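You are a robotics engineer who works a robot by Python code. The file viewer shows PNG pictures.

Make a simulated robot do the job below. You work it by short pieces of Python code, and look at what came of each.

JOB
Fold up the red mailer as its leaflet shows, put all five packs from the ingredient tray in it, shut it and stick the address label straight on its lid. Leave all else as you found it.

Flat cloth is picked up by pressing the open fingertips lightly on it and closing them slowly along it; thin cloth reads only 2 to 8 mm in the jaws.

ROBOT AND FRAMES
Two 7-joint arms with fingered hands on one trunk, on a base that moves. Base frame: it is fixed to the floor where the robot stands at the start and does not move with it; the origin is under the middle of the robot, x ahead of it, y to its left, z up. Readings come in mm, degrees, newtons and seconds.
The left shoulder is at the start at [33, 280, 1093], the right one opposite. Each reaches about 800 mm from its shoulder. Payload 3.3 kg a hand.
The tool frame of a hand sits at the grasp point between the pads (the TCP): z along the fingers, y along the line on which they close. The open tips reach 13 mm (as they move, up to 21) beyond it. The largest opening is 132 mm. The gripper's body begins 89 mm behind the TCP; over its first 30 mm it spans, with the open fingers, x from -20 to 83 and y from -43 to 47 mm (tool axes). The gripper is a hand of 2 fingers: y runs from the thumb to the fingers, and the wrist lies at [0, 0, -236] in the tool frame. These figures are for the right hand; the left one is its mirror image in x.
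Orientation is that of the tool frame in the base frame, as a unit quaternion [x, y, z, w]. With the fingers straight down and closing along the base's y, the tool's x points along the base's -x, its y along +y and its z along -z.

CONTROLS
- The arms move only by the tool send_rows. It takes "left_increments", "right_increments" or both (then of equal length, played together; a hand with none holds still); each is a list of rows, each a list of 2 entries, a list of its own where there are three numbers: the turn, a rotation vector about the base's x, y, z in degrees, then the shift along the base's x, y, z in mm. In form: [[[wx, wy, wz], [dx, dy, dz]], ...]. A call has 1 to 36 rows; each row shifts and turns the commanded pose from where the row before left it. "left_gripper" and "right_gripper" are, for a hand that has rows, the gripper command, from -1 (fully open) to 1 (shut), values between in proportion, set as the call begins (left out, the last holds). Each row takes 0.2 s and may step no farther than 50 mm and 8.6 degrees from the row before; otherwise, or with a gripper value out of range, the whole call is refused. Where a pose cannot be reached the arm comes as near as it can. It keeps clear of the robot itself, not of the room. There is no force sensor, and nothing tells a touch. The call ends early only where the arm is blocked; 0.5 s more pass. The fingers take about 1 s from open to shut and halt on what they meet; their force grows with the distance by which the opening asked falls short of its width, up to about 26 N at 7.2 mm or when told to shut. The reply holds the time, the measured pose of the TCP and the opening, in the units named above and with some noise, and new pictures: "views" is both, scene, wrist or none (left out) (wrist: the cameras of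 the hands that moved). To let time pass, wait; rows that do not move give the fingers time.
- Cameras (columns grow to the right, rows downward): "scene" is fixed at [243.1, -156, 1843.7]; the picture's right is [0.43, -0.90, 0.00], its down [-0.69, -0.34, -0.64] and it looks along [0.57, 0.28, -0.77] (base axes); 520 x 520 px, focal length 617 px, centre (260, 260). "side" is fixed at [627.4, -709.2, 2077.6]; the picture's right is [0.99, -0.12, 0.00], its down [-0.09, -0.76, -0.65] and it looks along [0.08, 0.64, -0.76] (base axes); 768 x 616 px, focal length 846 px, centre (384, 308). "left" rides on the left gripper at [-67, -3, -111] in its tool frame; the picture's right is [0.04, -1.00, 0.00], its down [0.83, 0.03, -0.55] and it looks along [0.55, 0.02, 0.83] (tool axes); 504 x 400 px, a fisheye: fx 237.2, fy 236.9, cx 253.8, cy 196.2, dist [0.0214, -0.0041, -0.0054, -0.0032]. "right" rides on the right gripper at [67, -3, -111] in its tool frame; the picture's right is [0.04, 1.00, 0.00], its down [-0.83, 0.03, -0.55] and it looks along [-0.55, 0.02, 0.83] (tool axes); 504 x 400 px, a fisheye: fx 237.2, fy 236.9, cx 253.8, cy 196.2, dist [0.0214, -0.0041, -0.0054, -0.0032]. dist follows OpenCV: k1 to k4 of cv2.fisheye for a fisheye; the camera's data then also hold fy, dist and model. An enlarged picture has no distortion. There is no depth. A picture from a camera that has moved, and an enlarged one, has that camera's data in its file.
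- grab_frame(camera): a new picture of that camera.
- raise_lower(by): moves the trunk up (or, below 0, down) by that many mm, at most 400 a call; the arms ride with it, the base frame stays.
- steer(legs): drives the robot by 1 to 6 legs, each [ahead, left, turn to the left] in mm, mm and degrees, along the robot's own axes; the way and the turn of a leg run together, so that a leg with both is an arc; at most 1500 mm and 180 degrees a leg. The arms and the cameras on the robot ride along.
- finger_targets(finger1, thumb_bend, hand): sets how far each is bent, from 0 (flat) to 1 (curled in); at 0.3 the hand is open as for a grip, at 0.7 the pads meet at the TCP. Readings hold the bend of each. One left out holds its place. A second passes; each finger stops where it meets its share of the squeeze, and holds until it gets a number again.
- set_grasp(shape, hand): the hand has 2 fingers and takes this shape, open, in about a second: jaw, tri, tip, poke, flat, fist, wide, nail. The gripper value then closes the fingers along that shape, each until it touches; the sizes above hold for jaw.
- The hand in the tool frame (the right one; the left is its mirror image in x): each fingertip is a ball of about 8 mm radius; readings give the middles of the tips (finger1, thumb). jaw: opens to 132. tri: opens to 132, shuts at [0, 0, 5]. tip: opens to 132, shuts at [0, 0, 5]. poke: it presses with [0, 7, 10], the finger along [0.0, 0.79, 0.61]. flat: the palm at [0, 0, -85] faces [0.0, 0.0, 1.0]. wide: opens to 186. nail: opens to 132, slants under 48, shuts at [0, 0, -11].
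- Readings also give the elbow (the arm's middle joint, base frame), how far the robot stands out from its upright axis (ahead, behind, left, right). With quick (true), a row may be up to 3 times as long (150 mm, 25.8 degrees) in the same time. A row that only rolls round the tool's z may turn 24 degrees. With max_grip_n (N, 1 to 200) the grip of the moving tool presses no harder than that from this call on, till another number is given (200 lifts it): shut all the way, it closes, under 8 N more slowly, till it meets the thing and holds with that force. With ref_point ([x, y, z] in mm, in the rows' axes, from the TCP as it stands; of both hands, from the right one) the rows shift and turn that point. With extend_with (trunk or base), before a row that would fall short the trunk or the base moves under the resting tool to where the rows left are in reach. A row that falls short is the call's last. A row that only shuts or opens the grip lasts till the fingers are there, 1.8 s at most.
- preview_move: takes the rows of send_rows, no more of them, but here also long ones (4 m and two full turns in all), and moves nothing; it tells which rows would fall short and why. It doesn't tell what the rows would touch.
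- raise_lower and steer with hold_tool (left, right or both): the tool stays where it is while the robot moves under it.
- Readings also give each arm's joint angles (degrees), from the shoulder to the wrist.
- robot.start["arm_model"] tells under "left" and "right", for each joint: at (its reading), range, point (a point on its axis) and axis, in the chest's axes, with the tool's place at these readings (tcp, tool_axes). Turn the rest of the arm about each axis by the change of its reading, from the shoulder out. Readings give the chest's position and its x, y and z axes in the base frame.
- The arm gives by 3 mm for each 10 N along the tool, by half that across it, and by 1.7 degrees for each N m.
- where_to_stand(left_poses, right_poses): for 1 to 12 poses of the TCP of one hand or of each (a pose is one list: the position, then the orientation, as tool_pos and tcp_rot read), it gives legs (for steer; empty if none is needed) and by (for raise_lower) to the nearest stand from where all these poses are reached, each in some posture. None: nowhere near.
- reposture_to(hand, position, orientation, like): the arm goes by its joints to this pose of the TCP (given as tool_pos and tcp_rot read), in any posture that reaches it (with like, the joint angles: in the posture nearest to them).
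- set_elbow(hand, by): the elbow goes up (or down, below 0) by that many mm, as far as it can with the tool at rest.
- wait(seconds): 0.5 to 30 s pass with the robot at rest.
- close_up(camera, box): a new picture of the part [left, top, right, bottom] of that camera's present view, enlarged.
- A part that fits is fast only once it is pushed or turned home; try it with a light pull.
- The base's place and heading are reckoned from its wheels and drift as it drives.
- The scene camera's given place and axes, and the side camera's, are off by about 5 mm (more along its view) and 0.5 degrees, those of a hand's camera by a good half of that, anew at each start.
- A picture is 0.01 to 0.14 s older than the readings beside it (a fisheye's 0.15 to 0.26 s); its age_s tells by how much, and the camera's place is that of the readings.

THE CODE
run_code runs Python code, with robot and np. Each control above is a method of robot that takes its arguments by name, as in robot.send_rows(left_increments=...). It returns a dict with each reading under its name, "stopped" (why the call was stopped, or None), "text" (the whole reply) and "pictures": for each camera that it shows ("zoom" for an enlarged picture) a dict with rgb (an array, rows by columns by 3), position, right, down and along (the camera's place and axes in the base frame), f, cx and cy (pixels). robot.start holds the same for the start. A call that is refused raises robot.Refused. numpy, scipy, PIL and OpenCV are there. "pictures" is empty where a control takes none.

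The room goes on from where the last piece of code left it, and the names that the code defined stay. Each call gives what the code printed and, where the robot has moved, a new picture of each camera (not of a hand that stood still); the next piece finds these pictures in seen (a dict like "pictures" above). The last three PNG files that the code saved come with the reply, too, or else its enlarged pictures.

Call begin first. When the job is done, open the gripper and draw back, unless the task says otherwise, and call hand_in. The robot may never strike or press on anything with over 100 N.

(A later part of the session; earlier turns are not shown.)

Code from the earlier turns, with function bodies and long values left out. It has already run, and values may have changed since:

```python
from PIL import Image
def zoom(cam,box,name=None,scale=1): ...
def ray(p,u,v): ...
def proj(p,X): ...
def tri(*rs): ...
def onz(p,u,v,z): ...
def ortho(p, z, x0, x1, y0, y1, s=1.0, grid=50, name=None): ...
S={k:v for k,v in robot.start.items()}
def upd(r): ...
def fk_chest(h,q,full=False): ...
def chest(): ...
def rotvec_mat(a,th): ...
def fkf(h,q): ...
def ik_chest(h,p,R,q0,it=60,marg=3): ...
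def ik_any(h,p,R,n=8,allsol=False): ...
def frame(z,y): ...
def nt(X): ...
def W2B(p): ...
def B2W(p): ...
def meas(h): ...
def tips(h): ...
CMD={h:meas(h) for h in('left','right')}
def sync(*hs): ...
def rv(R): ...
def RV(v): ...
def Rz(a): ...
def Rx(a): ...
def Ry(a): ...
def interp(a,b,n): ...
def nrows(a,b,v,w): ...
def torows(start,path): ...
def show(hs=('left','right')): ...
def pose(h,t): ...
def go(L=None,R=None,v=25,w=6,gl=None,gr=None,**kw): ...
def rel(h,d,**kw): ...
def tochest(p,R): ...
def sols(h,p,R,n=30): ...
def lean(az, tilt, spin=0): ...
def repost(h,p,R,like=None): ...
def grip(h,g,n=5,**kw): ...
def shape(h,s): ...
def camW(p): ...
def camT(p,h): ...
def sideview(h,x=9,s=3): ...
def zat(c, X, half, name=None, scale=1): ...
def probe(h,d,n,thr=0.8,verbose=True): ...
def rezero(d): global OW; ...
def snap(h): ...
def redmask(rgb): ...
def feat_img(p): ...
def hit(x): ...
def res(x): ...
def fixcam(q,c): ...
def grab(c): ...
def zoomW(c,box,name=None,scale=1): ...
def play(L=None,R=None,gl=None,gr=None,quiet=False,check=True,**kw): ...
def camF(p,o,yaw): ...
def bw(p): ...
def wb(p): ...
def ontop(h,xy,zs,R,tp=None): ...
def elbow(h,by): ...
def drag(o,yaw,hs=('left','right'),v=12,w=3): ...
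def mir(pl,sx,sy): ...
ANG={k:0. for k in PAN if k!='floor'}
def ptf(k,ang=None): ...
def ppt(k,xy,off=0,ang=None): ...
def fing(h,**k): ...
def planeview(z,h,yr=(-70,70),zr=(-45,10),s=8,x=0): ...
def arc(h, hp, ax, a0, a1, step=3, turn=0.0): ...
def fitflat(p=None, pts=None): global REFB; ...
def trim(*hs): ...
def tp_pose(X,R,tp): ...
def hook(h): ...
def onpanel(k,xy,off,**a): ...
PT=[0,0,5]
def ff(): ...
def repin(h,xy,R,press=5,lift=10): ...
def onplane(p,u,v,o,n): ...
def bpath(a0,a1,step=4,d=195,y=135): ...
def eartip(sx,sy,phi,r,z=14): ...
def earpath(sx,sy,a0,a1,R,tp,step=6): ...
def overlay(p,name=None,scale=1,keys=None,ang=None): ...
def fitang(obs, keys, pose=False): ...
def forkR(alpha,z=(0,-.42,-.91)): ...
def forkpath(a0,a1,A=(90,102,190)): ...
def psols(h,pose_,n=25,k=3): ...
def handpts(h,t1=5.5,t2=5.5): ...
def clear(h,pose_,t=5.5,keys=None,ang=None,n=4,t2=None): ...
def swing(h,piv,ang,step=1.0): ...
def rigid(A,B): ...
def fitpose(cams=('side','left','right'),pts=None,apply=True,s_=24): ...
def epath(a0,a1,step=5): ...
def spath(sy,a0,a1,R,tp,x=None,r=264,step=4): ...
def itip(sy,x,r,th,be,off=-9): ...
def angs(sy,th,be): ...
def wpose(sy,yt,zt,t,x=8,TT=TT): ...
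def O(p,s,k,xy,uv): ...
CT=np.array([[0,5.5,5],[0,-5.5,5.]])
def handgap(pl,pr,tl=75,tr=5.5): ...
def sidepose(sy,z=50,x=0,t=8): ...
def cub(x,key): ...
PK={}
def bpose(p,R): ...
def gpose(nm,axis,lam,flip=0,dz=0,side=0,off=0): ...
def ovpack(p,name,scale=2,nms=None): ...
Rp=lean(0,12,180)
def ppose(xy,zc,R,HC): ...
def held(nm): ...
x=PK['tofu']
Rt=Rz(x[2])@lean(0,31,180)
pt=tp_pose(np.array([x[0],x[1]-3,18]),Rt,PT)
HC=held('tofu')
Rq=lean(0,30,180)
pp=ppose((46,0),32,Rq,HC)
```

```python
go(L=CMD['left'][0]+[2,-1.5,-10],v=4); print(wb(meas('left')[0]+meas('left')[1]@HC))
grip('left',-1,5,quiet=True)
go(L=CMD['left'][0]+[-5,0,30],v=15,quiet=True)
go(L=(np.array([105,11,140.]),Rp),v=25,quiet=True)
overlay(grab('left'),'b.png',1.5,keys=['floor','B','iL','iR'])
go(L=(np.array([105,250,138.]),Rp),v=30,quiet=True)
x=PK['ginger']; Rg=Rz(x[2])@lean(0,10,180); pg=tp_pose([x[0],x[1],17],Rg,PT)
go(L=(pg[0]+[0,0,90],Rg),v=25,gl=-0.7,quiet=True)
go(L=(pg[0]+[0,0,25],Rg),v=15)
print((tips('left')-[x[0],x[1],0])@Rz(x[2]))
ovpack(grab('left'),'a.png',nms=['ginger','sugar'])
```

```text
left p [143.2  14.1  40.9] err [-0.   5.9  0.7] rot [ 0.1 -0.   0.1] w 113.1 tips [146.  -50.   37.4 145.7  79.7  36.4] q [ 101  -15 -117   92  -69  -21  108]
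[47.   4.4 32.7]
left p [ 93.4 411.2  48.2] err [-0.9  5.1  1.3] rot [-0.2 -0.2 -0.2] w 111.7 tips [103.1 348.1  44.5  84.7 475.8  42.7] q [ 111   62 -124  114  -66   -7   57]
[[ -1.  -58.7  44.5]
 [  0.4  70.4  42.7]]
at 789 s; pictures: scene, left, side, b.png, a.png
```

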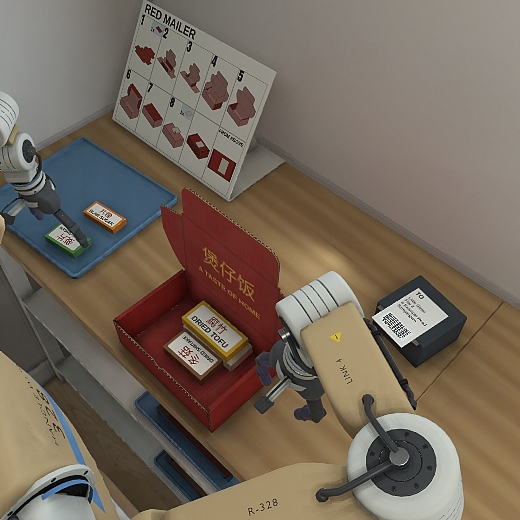

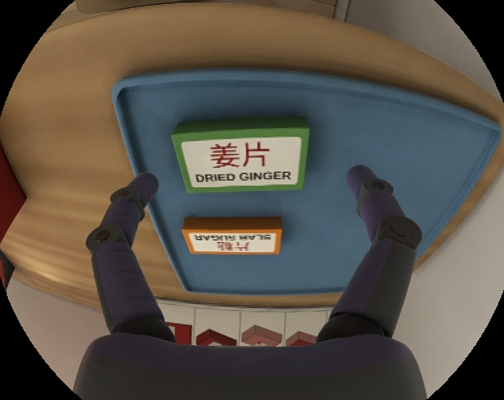

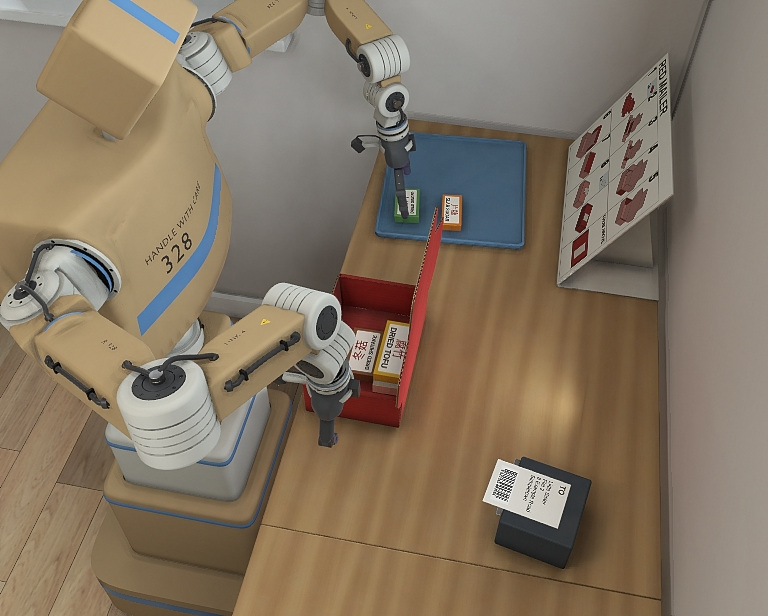

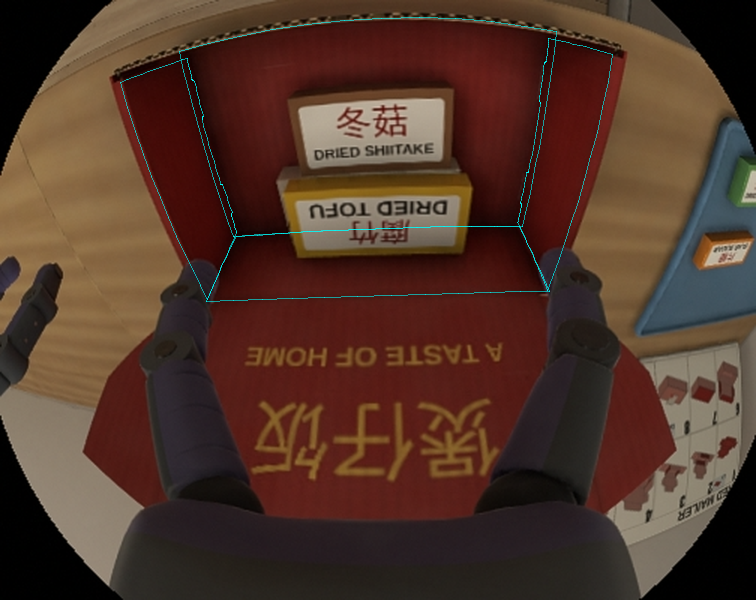

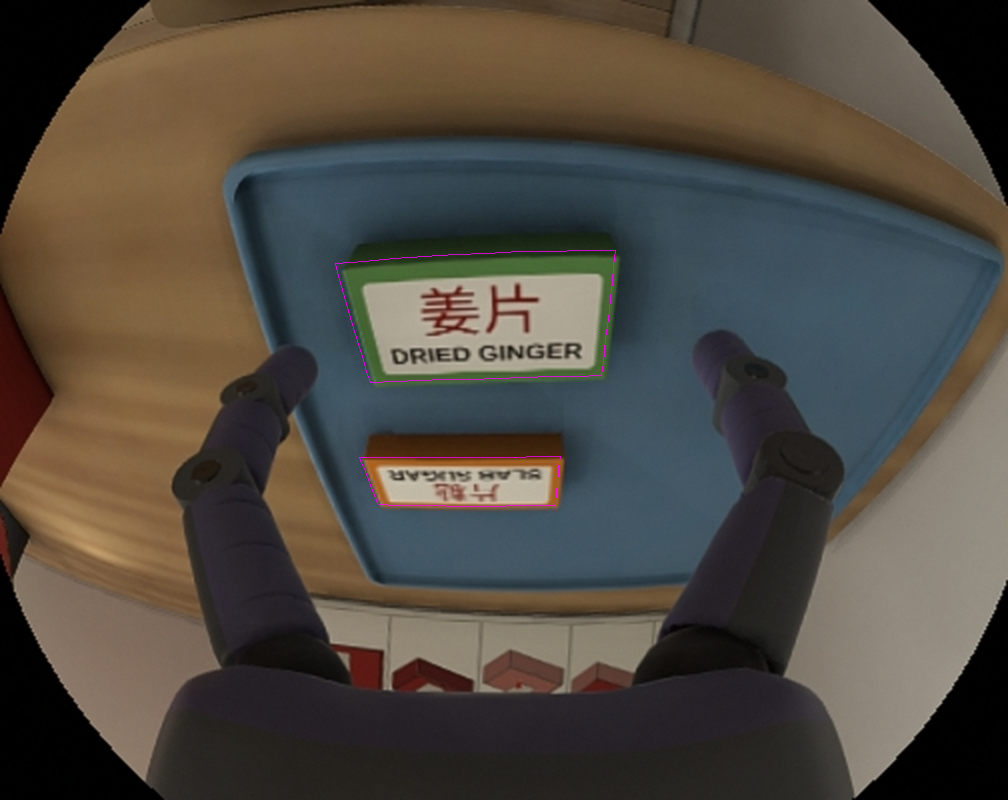

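```python
trim('left')
go(L=CMD['left'][0]+[0,-4,-14],v=5,quiet=True)
t=tips('left').mean(0); go(L=CMD['left'][0]+[0,0,17.3-t[2]],v=4,quiet=True); print((tips('left')-[x[0],x[1],0])@Rz(x[2]))
grip('left',1,8,max_grip_n=10); print((tips('left')-[x[0],x[1],0])@Rz(x[2]))
HC=held('ginger'); print(HC)
go(L=CMD['left'][0]+[0,0,25],v=8,quiet=True); go(L=CMD['left'][0]+[15,-30,90],v=20)
assert 70<S['left_width']<90
Rq=lean(0,10,180); pp=ppose((-7,2),30.6,Rq,HC); print(clear('left',pp,50))
go(L=(np.array([105,200,138.]),Rp),v=25,quiet=True)
go(L=ppose((-5,0),125,Rq,HC),v=25,quiet=True)
go(L=ppose((-9,2),52,Rq,HC),v=15)
c=wb(meas('left')[0]+meas('left')[1]@HC); print(c)
go(L=CMD['left'][0]+[-8-c[0],0,30.3-c[2]],v=5); print(wb(meas('left')[0]+meas('left')[1]@HC))
```

```text
[[ -2.9 -64.7  17.9]
 [ -1.6  64.4  16.1]]
left p [ 92.8 404.8  21.7] err [-0.5 -2.4 -1.1] rot [-0.2 -0.2 -0.2] w 72.1 tips [100.  366.5  16.9  84.7 460.7  17.7] q [ 106   61 -125  112  -61  -10   57]
[[ -1.3 -40.1  16.9]
 [ -1.9  55.4  17.7]]
[ 1.3 -8.8  6.6]
left p [106.2 378.2 136.3] err [-2.1  1.  -1.5] rot [-0.2 -0.2 -0.2] w 72.1 tips [113.4 339.8 131.5  98.1 434.1 132.3] q [ 123   56 -120  116  -76    5   66]
[(21.9, 'floor', 'thtip'), (42.0, 'F', 'cam'), (42.0, 'iR', 'f11'), (42.0, 'pR', 'f11')]
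left p [90.7  5.  57.7] err [ 1.7  0.7 -0.6] rot [ 0.4 -0.2 -0.1] w 72.1 tips [ 91.9 -34.   52.5  91.2  61.5  54.3] q [ 106  -14 -114   89  -65    5  103]
[-7.3  2.8 51.5]
left p [89.5  3.9 39.3] err [ 1.2 -0.3  2.2] rot [ 0.  -0.2 -0.2] w 71.7 tips [ 89.6 -33.6  34.5  90.   60.4  35.5] q [ 104  -14 -116   88  -64    3  102]
[-8.5  1.7 33. ]
at 805 s; pictures: scene, left, side
```

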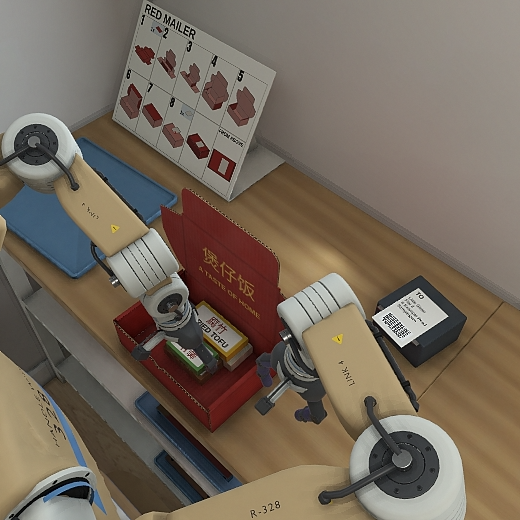

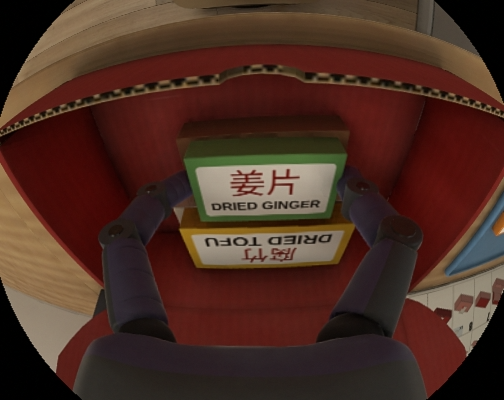

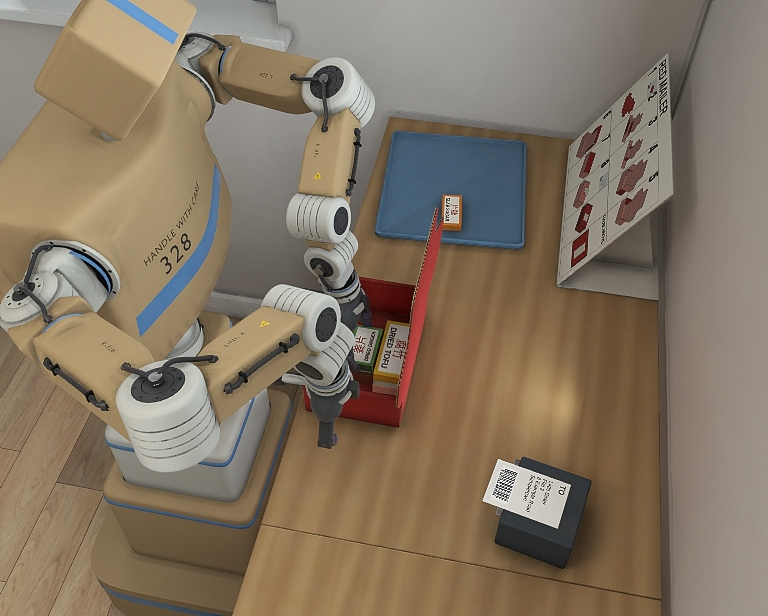

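```python
grip('left',-0.7,5,quiet=True)
go(L=CMD['left'][0]+[0,0,30],v=15,quiet=True)
go(L=(np.array([100,11,140.]),Rp),v=25,quiet=True)
go(L=(np.array([105,250,138.]),Rp),v=30,quiet=True)
x=PK['sugar']; Rg=Rz(x[2])@lean(0,15,180); pg=tp_pose([x[0],x[1],16],Rg,PT)
go(L=(pg[0]+[-20,0,100],Rg),v=25,quiet=True)
go(L=(pg[0]+[0,0,18],Rg),v=15)
t=(tips('left')-[x[0],x[1],0])@Rz(x[2]); print(t); t=t.mean(0)
go(L=CMD['left'][0]+Rz(x[2])@np.array([-t[0],-t[1]*0.5,15.8-t[2]]),v=4,quiet=True); print((tips('left')-[x[0],x[1],0])@Rz(x[2]))
grip('left',1,8,max_grip_n=10); print((tips('left')-[x[0],x[1],0])@Rz(x[2]))
HC=held('sugar'); print(HC)
go(L=CMD['left'][0]+[0,0,25],v=8,quiet=True); go(L=CMD['left'][0]+[-50,-40,90],v=20)
```

```text
left p [187.8 405.2  37.8] err [ 1.   0.5 -1. ] rot [0.1 0.1 0.2] w 114.0 tips [197.9 342.1  32.9 180.  469.6  32.8] q [ 104   50 -122   93  -58   -4   50]
[[  1.3 -63.6  32.9]
 [  0.7  65.1  32.8]]
[[ -0.4 -65.6  17. ]
 [ -0.9  63.1  16.9]]
left p [186.2 402.8  21.9] err [ 0.4 -1.4  0.1] rot [0.1 0.1 0.2] w 81.8 tips [194.3 355.3  16.7 180.2 455.4  17.3] q [ 102   50 -122   92  -56   -6   50]
[[ -0.5 -50.   16.7]
 [ -1.   51.1  17.3]]
[ 0.1 -2.3  7.9]
left p [138.1 361.7 135. ] err [ 2.2 -2.5 -1.8] rot [ 0.  -0.2  0.1] w 81.8 tips [146.2 314.2 129.9 132.  414.3 130.4] q [ 119   53 -116  114  -74    0   67]
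at 823 s; pictures: scene, left, side
```

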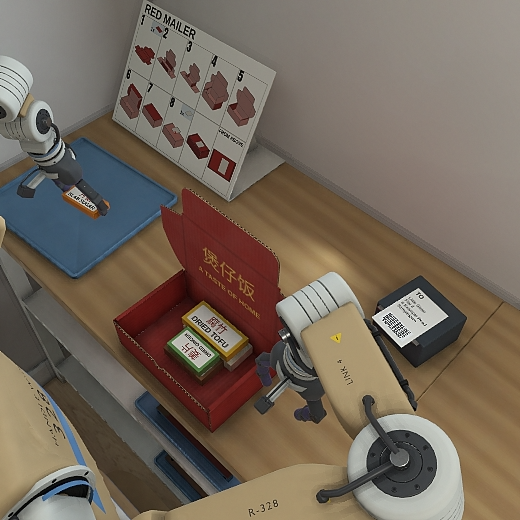

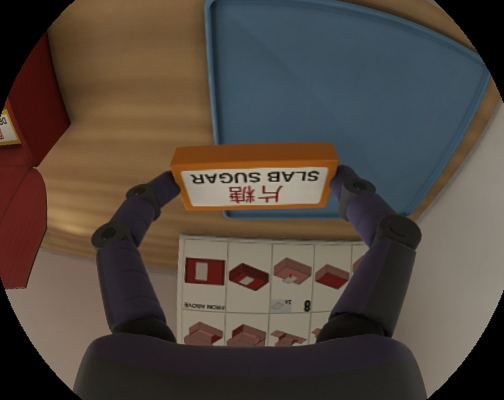

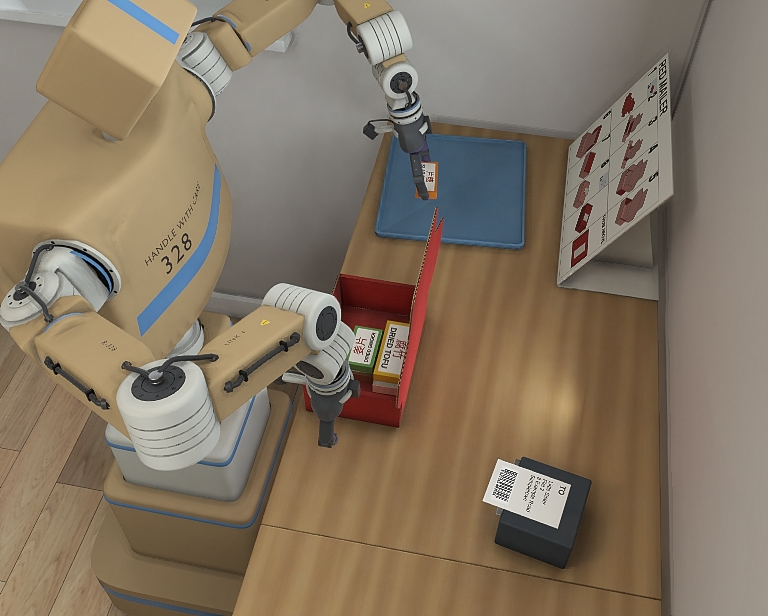

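```python
Rq=lean(0,15,180)
go(L=(np.array([105,200,138.]),Rp),v=25,quiet=True)
go(L=ppose((20,0),125,Rq,HC),v=25,quiet=True)
go(L=ppose((45,3),68,Rq,HC),v=15)
c=wb(meas('left')[0]+meas('left')[1]@HC); print(c)
go(L=CMD['left'][0]+[46-c[0],0,49.5-c[2]],v=4); print(wb(meas('left')[0]+meas('left')[1]@HC))
grip('left',-0.7,5,quiet=True,max_grip_n=200)
go(L=CMD['left'][0]+[-5,0,30],v=15,quiet=True)
go(L=(np.array([100,11,150.]),Rp),v=25,quiet=True)
vL=grab('left'); overlay(vL,'a.png',2)
go(L=(np.array([95,215,135.]),lean(-90,12,180)),v=30)
vC=zoomW('scene',[90,170,330,440]); overlay(vC,'b.png',2.2)
```

```text
left p [143.9  13.   76.1] err [0.5 1.3 0.5] rot [ 0.1  0.  -0.1] w 81.5 tips [145.2 -35.2  70.9 145.2  65.9  71.5] q [ 109  -13 -117   83  -63    6   96]
[45.5  4.3 68.5]
left p [144.6  11.4  58.9] err [ 0.7 -0.2  2.4] rot [ 0.2 -0.3  0. ] w 80.7 tips [146.  -35.3  53.6 145.3  66.   55.6] q [ 106  -14 -118   82  -62    4   96]
[46.2  2.8 51.3]
left p [ 96.1 215.8 134.3] err [ 1.1  0.8 -0.7] rot [0.  0.1 0.1] w 113.7 tips [ 96.5 152.2 142.2  95.7 278.5 116.4] q [ 117   38 -115  112  -63   19   75]
at 836 s; pictures: scene, left, side, a.png, b.png
```

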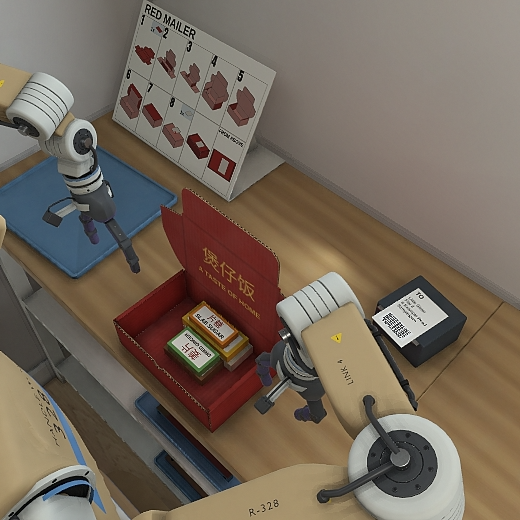

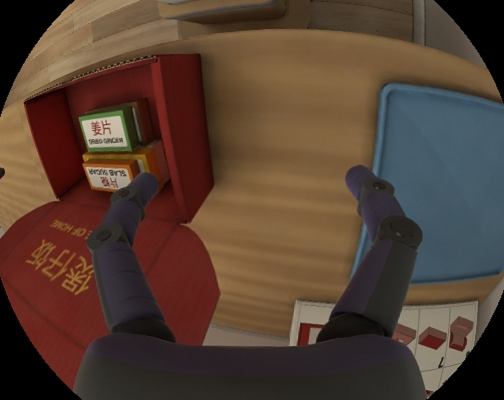

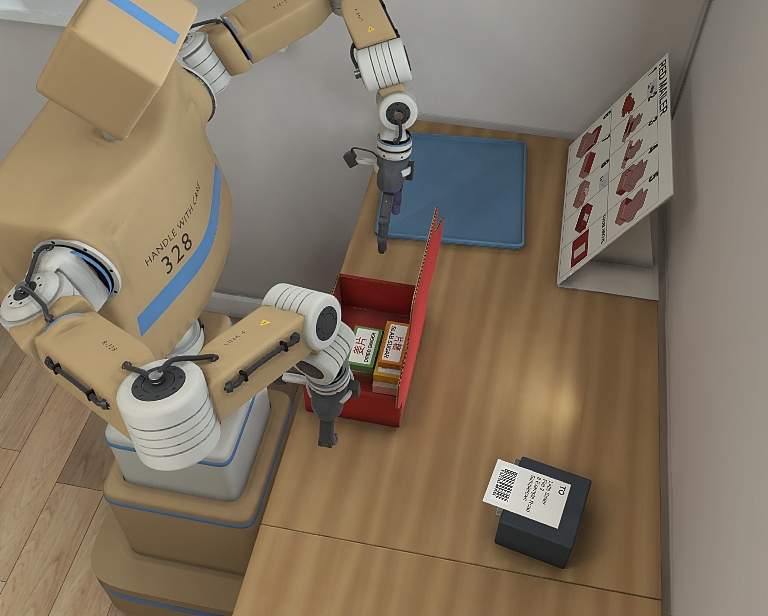

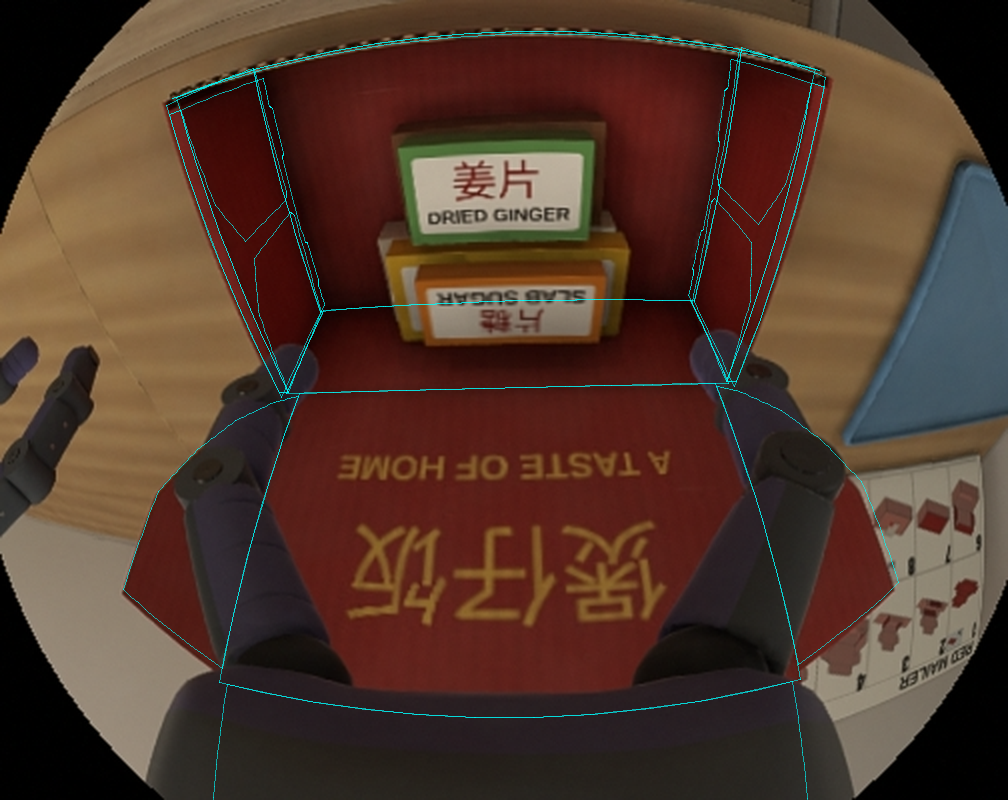

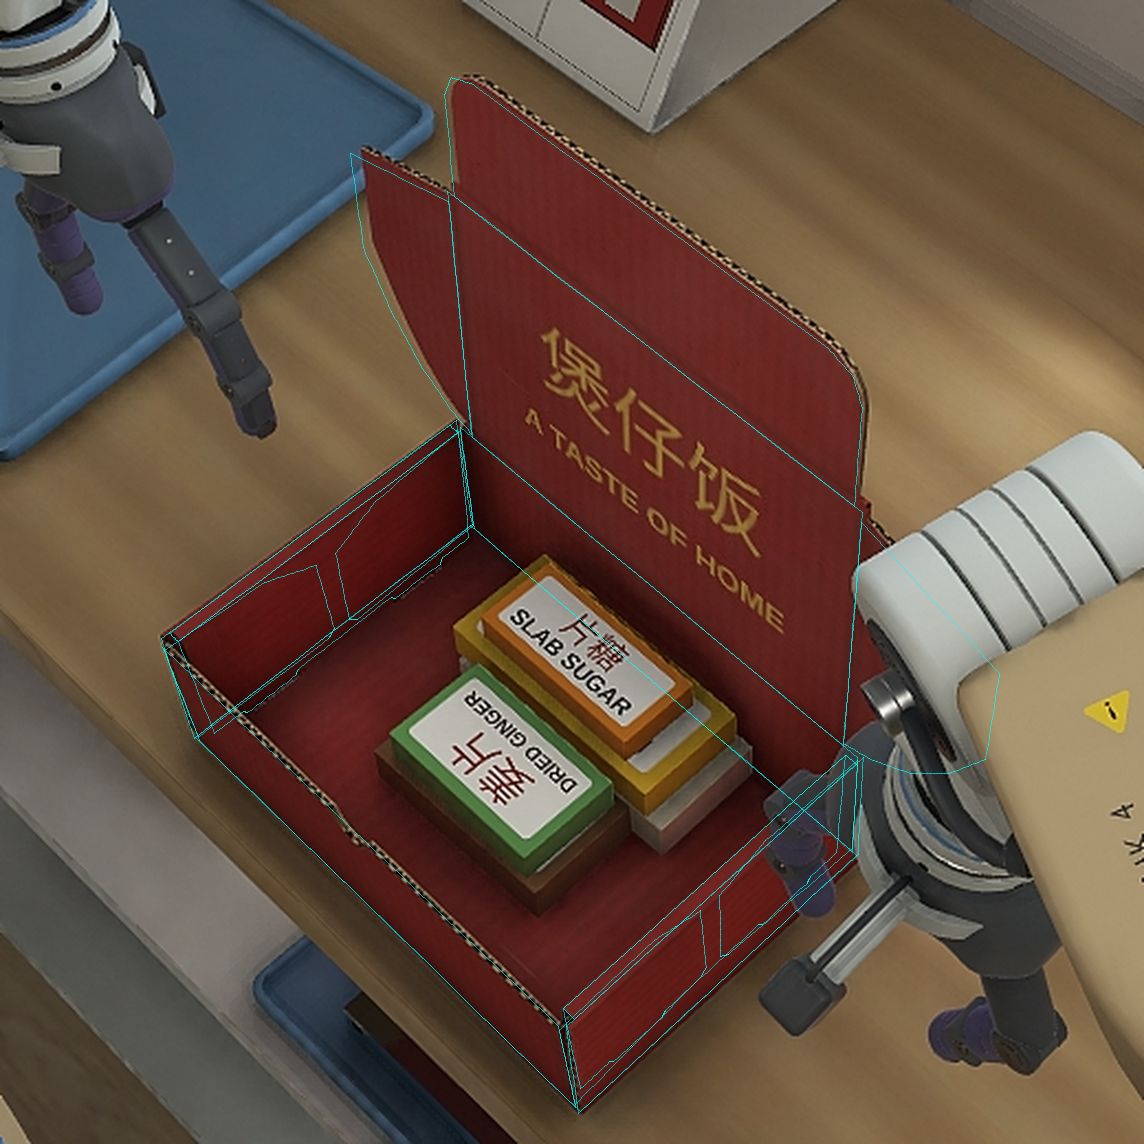

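```python
ANG.update(lid=-2.5,F=88.5,fL=-4)
RPr=lean(90,25,0)
pin=ontop('right',bw([-58,-12,0])[:2],2.2,RPr,CT); print(clear('right',pin))
go(R=(np.array([45,-60,135.]),RPr),gr=1)
go(R=(pin[0]+[0,0,70],RPr),v=20,quiet=True)
go(R=(pin[0]+[0,0,10],RPr),v=12); print(wb(tips('right')))
t=tips('right'); go(R=CMD['right'][0]+[0,0,10.4-t[:,2].min()-6],v=4); print(wb(tips('right')))
def fork(tau,gap=0,r=54,y=88,D=81,az=-82,dn=8,lid=None):
    a={'tuck':tau}
    if lid is not None: a['lid']=lid
    A=onpanel('tuck',(310+r,y),-9-gap,**a)
    ss=np.linspace(308,160,300); B=np.array([onpanel('lid',(s_,y),9+gap,**a) for s_ in ss]); d=np.linalg.norm(B-A,axis=1); B=B[np.argmax(d>=D)]
    yv=(A-B)/np.linalg.norm(A-B); z=Rz(az)@np.array([1.,0,0]); z=z-yv*(z@yv); z/=np.linalg.norm(z)
    R=np.stack([np.cross(yv,z),yv,z],1)
    return tp_pose((A+B)/2,R,PT)
for tau in (0,20,45,70,90,105):
    p=fork(tau); a=dict(ANG,tuck=tau); print(tau,wb(p[0]+p[1]@[0,40.5,5]),wb(p[0]+p[1]@[0,-40.5,5]),clear('left',p,40.5,ang=a),clear('right',meas('right'),ang=a,keys=['tuck']))
```

```text
[(0.3, 'floor', 'thtip'), (12.3, 'F', 'th0'), (28.2, 'iR', 'palm'), (28.2, 'pR', 'palm')]
right p [ 44.5 -58.2 136.6] err [-0.5  1.8  1.6] rot [-0.4  0.  -0.3] w 0.0 tips [ 44.2 -47.1 134.5  44.7 -61.7 129.2] q [104  27 -98 121 -58   7  97]
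right p [45.   4.4 25.9] err [ 2.5  2.5 -1.4] rot [-0.3 -0.  -0.1] w 0.0 tips [44.8 11.7 24.4 44.8  2.3 21.2] q [  90   13 -106  107  -50   -7   91]
[[-55.7   0.7  24.4]
 [-55.7  -8.7  21.2]]
right p [43.7  1.6 13.5] err [ 1.2 -0.2  3.1] rot [-0.1 -0.1 -0.1] w 0.0 tips [43.5 10.2 11.9 43.9  1.2  9.4] q [  88   14 -106  106  -49   -8   89]
[[-57.   -0.8  11.9]
 [-56.6  -9.8   9.4]]
0 [100.5  88.  284.2] [ 78.5  88.  206.3] [(-0.9, 'tuck', 'f10'), (-0.0, 'lid', 'thtip'), (5.1, 'fL', 'th1'), (102.7, 'pL', 'th1')] [(93.0, 'tuck', 'wrist')]
20 [ 81.5  88.  285.1] [ 78.3  88.  204.2] [(-0.5, 'lid', 'th0'), (-0.5, 'tuck', 'f10'), (2.2, 'fL', 'th1'), (98.5, 'pL', 'th1')] [(87.6, 'tuck', 'wrist')]
45 [ 59.3  88.  277. ] [ 78.   88.  198.2] [(-2.4, 'lid', 'th0'), (-1.6, 'fL', 'th1'), (-0.0, 'tuck', 'f1tip'), (91.2, 'pL', 'th1')] [(61.2, 'tuck', 'wrist')]
70 [ 42.6  88.  260.1] [ 77.3  88.  187. ] [(-5.1, 'lid', 'th0'), (-4.5, 'fL', 'th1'), (-0.1, 'tuck', 'f1tip'), (80.2, 'pL', 'th1')] [(34.3, 'tuck', 'wrist')]
90 [ 35.3  88.  242.7] [ 76.7  88.  173. ] [(-6.2, 'lid', 'th0'), (-5.8, 'fL', 'th1'), (-0.0, 'tuck', 'f1tip'), (66.8, 'sL', 'th1')] [(23.3, 'tuck', 'wrist')]
105 [ 34.1  88.  228.3] [ 75.8  88.  158.8] [(-6.2, 'lid', 'th0'), (-5.8, 'fL', 'th1'), (-0.2, 'tuck', 'f1tip'), (52.9, 'pL', 'th1')] [(25.3, 'tuck', 'wrist')]
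at 843 s; pictures: scene, right, side
```

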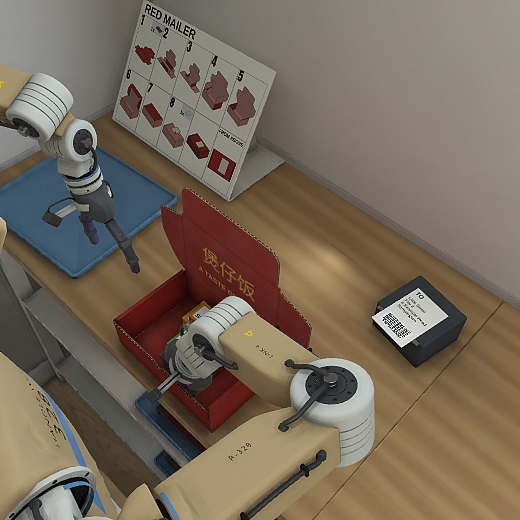

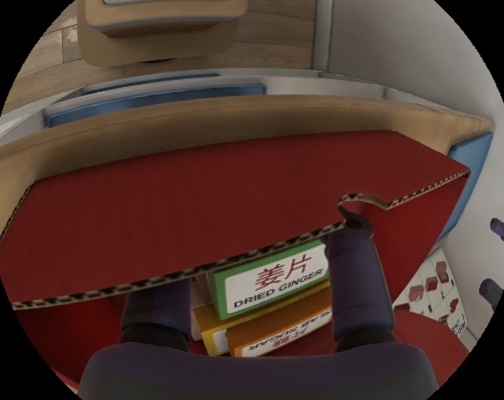

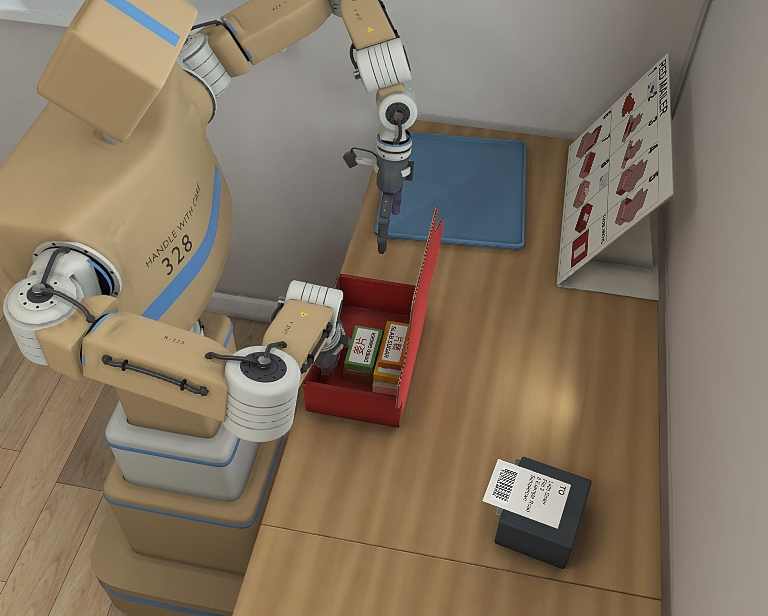

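```python
rel('right',[0,0,-2.5])
def fk(tau,gap=0,y=88): return fork(tau,gap,y=y,az=np.interp(tau,[0,20,70],[-84,-80,-69]))
for tau in (0,20,45,70,90,105):
    p=fk(tau); a=dict(ANG,tuck=tau); print(tau,clear('left',p,40.5,ang=a))
p0=fk(0,gap=7); print(clear('left',p0,40.5))
pin0=(p0[0]+[0,100,0],p0[1])
go(L=(np.array([150,240,200.]),lean(-88,45,180)),gl=0,quiet=True)
go(L=pin0,v=20)
go(L=(p0[0]+[0,40,0],p0[1]),v=15); print(wb(tips('left')))
overlay(grab('left'),'a.png',2,keys=['lid','tuck','fL','B'])
overlay(zoomW('side',[330,160,520,350]),'b.png',1.2,keys=['lid','tuck','fL','fR','B'])
```

```text
right p [43.8  2.7 13.3] err [1.3 0.8 5.4] rot [ 0.1 -0.  -0.2] w 0.0 tips [43.6 11.3 11.7 43.1  1.9 10.6] q [  88   14 -106  106  -49   -8   88]
0 [(-0.7, 'tuck', 'f10'), (-0.0, 'lid', 'thtip'), (4.3, 'fL', 'th1'), (102.2, 'pL', 'th1')]
20 [(-0.6, 'tuck', 'f10'), (-0.4, 'lid', 'th0'), (3.1, 'fL', 'th1'), (98.5, 'pL', 'th1')]
45 [(-0.9, 'lid', 'th0'), (-0.4, 'tuck', 'f10'), (1.3, 'fL', 'th1'), (89.7, 'pL', 'th1')]
70 [(-2.3, 'lid', 'th0'), (-0.2, 'fL', 'th1'), (-0.1, 'tuck', 'f1tip'), (75.8, 'pL', 'th1')]
90 [(-3.7, 'lid', 'th0'), (-1.9, 'fL', 'th1'), (-0.0, 'tuck', 'f1tip'), (61.8, 'pL', 'th1')]
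105 [(-3.7, 'lid', 'th0'), (-1.9, 'fL', 'th1'), (-0.2, 'tuck', 'f1tip'), (47.8, 'pL', 'th1')]
[(6.8, 'tuck', 'f10'), (6.9, 'lid', 'thtip'), (13.3, 'fL', 'th1'), (108.8, 'pL', 'th1')]
left p [189.5 204.6 246. ] err [-0.2  0.6 -1.7] rot [ 0.3  0.1 -0.1] w 65.7 tips [208.  198.9 283.  171.7 199.5 208.7] q [ 70  57 -75  79 -22  62  87]
left p [186.8 145.  248.2] err [-2.9  1.   0.5] rot [ 0.3  0.1 -0.1] w 65.7 tips [205.3 139.3 285.2 169.  139.9 210.9] q [ 69  53 -76  86 -16  52  92]
[[104.8 128.3 285.2]
 [ 68.5 128.9 210.9]]
at 849 s; pictures: scene, left, side, a.png, b.png
```

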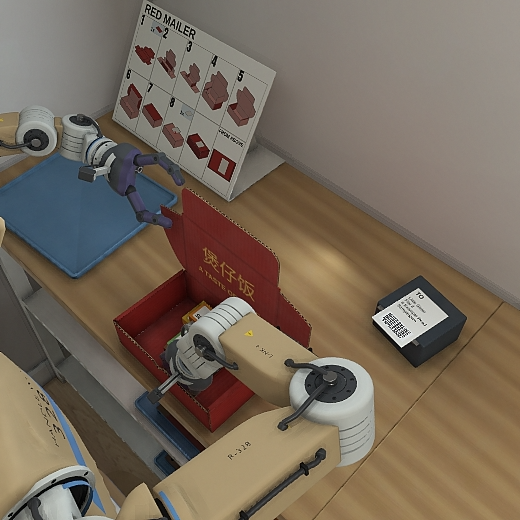

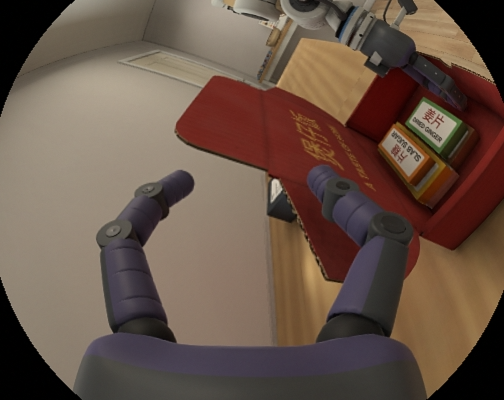

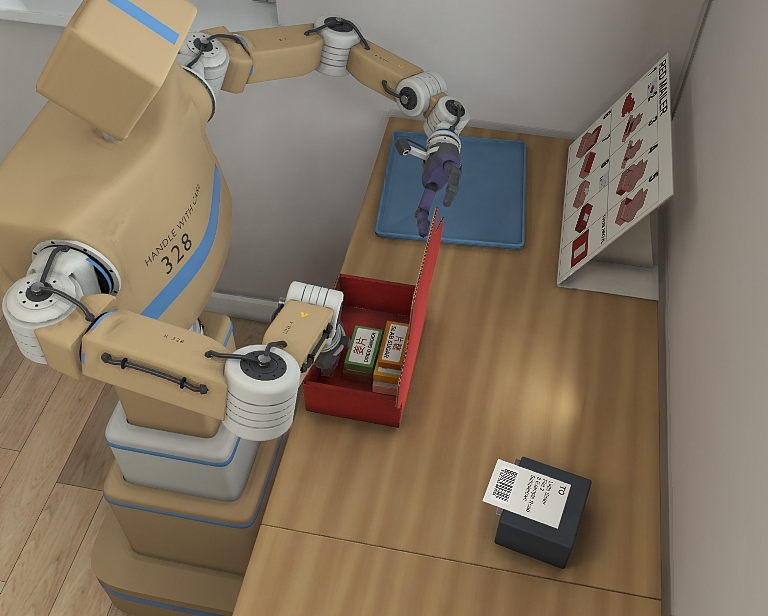

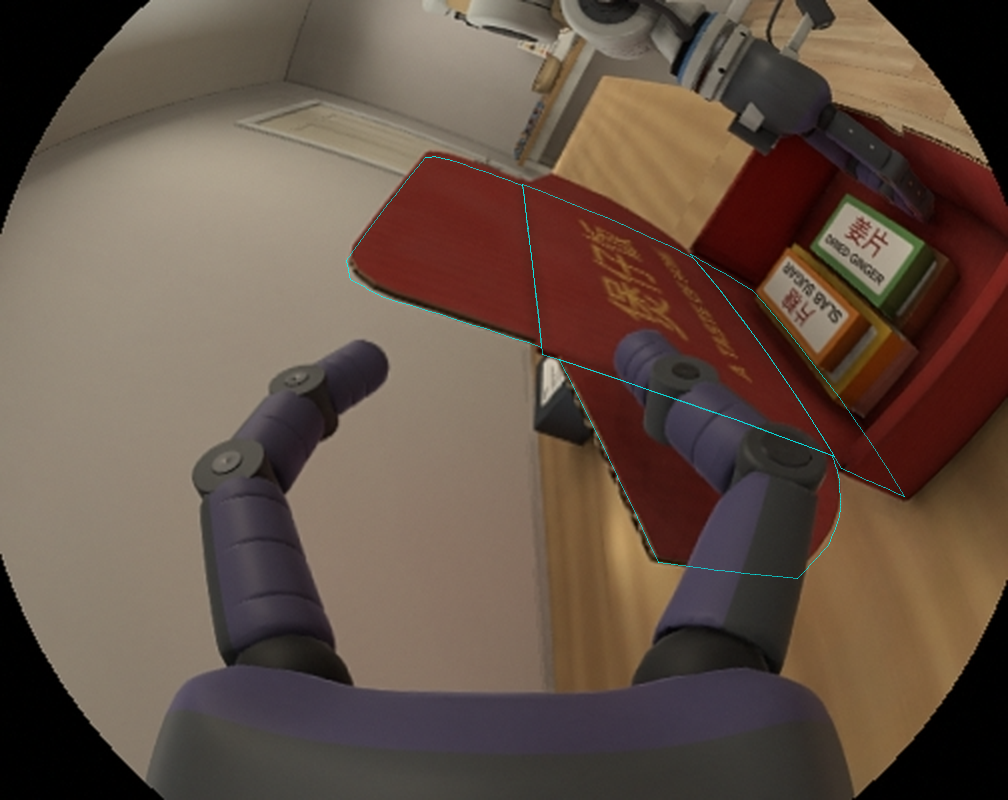

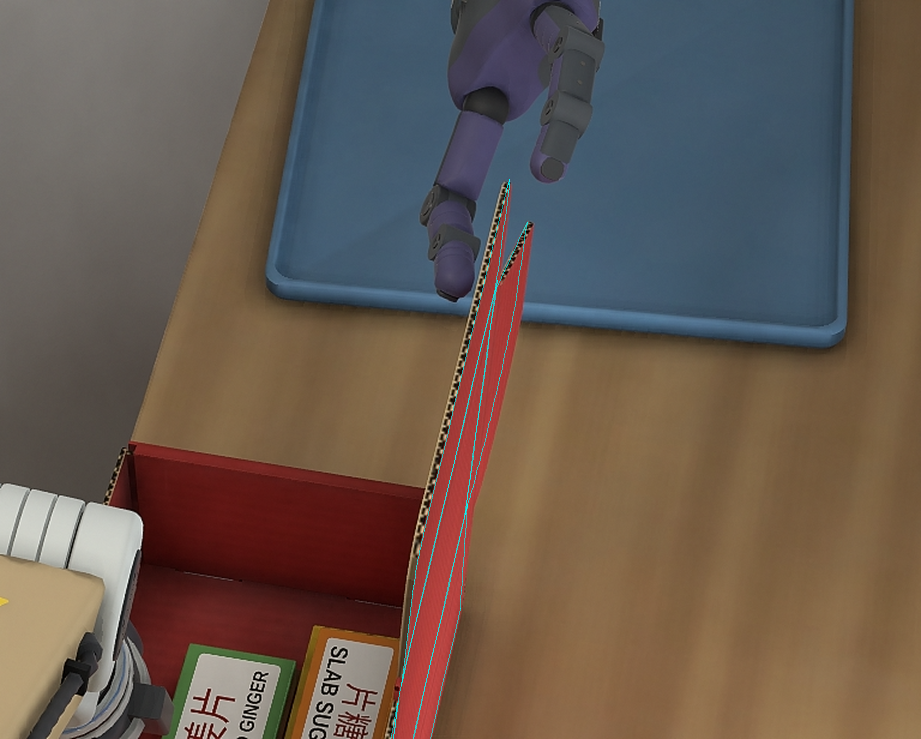

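```python
off=np.array([1.5,0,0])
go(L=(p0[0]+off,p0[1]),v=10,quiet=True)
pth=[fk(0,gap=3),fk(0)]+[fk(t) for t in np.arange(4,61,4)]
pth=[(p+off,R) for p,R in pth]
play(L=pth); print(wb(tips('left')))
ANG['tuck']=60
overlay(grab('left'),'a.png',2,keys=['lid','tuck','fL','B'])
overlay(zoomW('side',[310,160,520,430]),'b.png',1.2,keys=['lid','tuck','fL','fR','B','F'])
```

```text
left p [161.3 102.9 230.6] err [-2.3 -0.9  1.1] rot [-0.4  0.9 -0.1] w 65.2 tips [148.1  97.9 269.9 176.7  99.3 193.2] q [ 54  55 -78 104   7  30  47]
[[ 47.6  86.9 269.9]
 [ 76.2  88.3 193.2]]
at 854 s; pictures: scene, left, side, a.png, b.png
```

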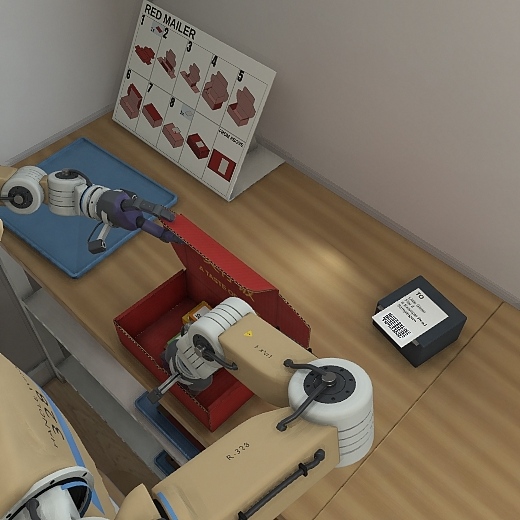

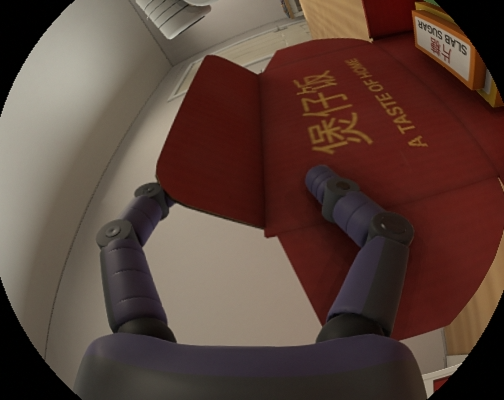

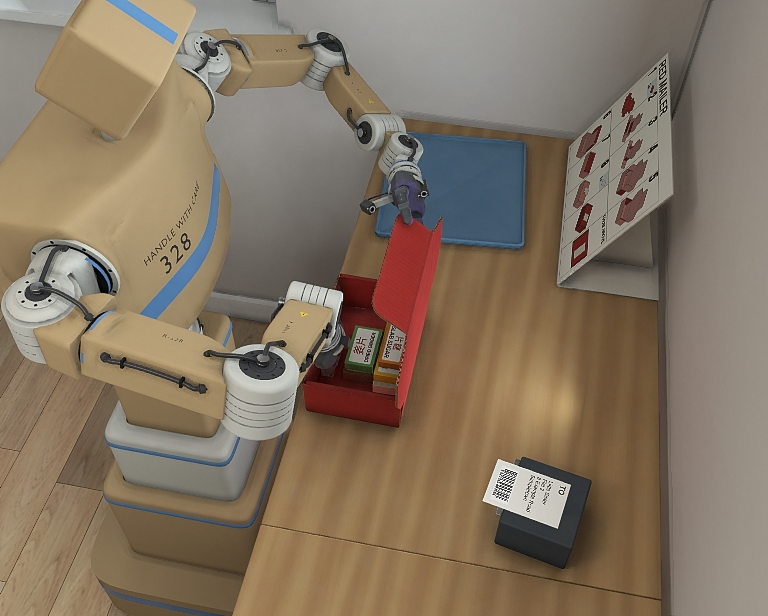

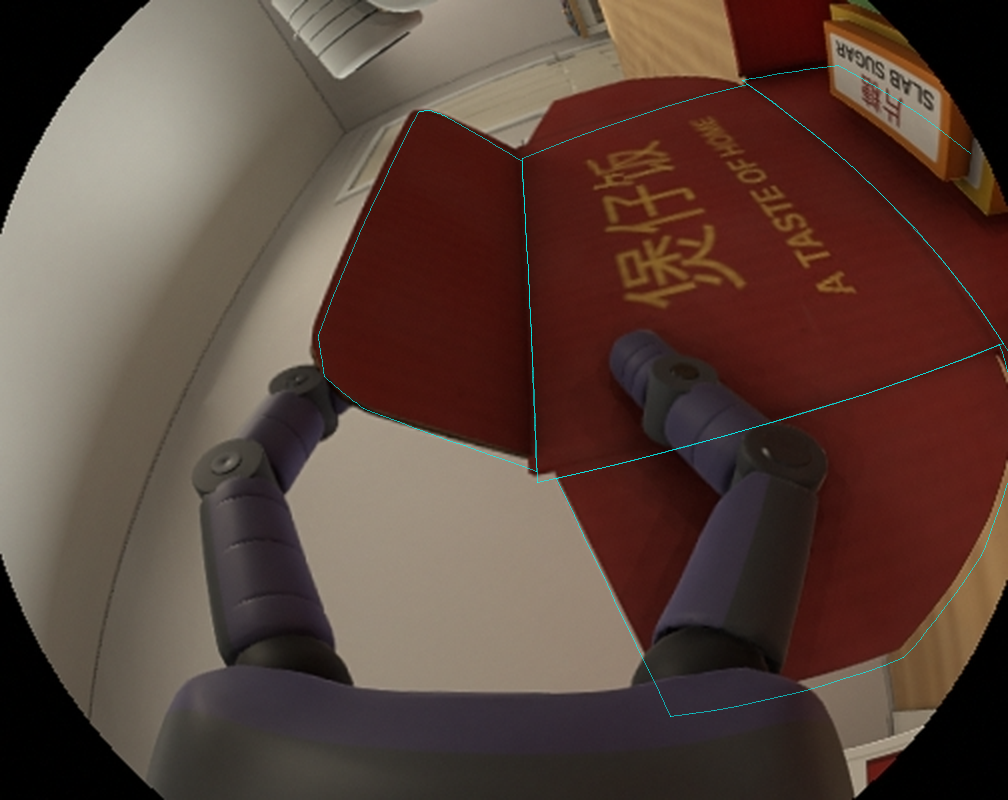

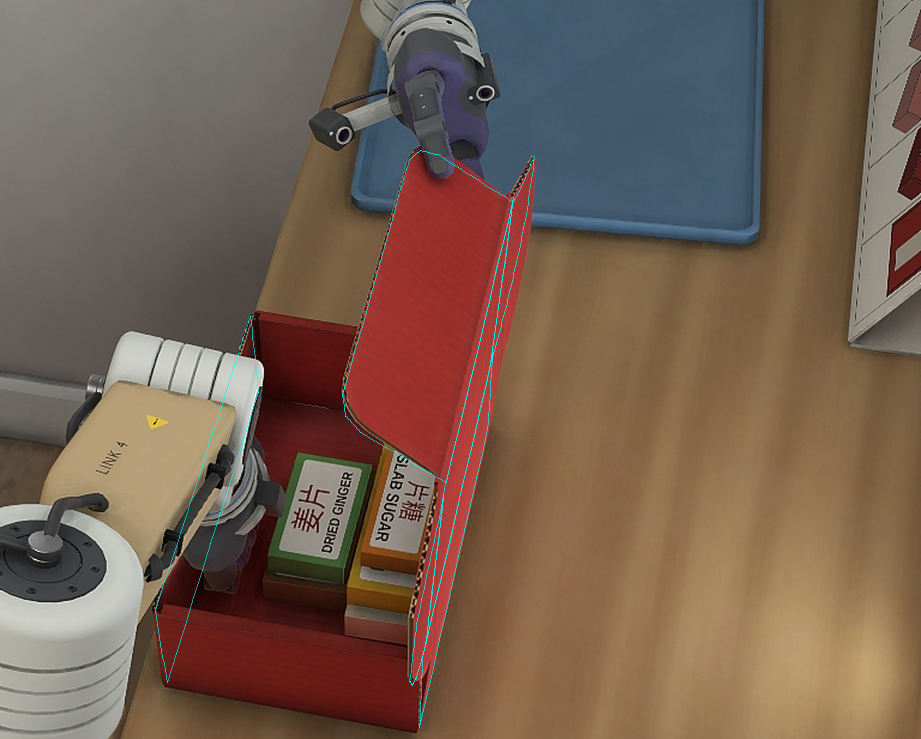

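```python
play(L=[(p+off,R) for p,R in [fk(t) for t in np.arange(64,107,3.5)]]); print(wb(tips('left')))
ANG['tuck']=106
overlay(grab('left'),'a.png',2,keys=['lid','tuck','fL','B'])
upd(robot.wait(seconds=1))
pth=[fk(t,gap=g) for t,g in zip(np.linspace(100,50,12),np.linspace(1,4,12))]
play(L=[(p+[-1,0,0],R) for p,R in pth])
ANG['tuck']=64
vL=grab('left'); overlay(vL,'b.png',2,keys=['lid','tuck','fL','B'])
vS=zoomW('side',[310,160,520,430]); overlay(vS,'c.png',1.2,keys=['lid','tuck','fL','fR','B','F'])
```

```text
left p [153.6 102.7 194.3] err [-2.  -1.   2.5] rot [-0.2  0.3  0.3] w 65.3 tips [132.5  98.1 233.6 173.9  99.6 163.4] q [ 49  52 -80  98  13  36  33]
[[ 32.   87.1 233.6]
 [ 73.4  88.6 163.4]]
left p [163.7 103.4 235.7] err [-0.4 -0.4 -1.4] rot [-0.1  0.3  0.2] w 66.1 tips [157.4  98.7 276.  173.3  98.9 195.8] q [ 59  56 -78 106   3  28  57]
at 862 s; pictures: scene, left, side, a.png, b.png, c.png
```

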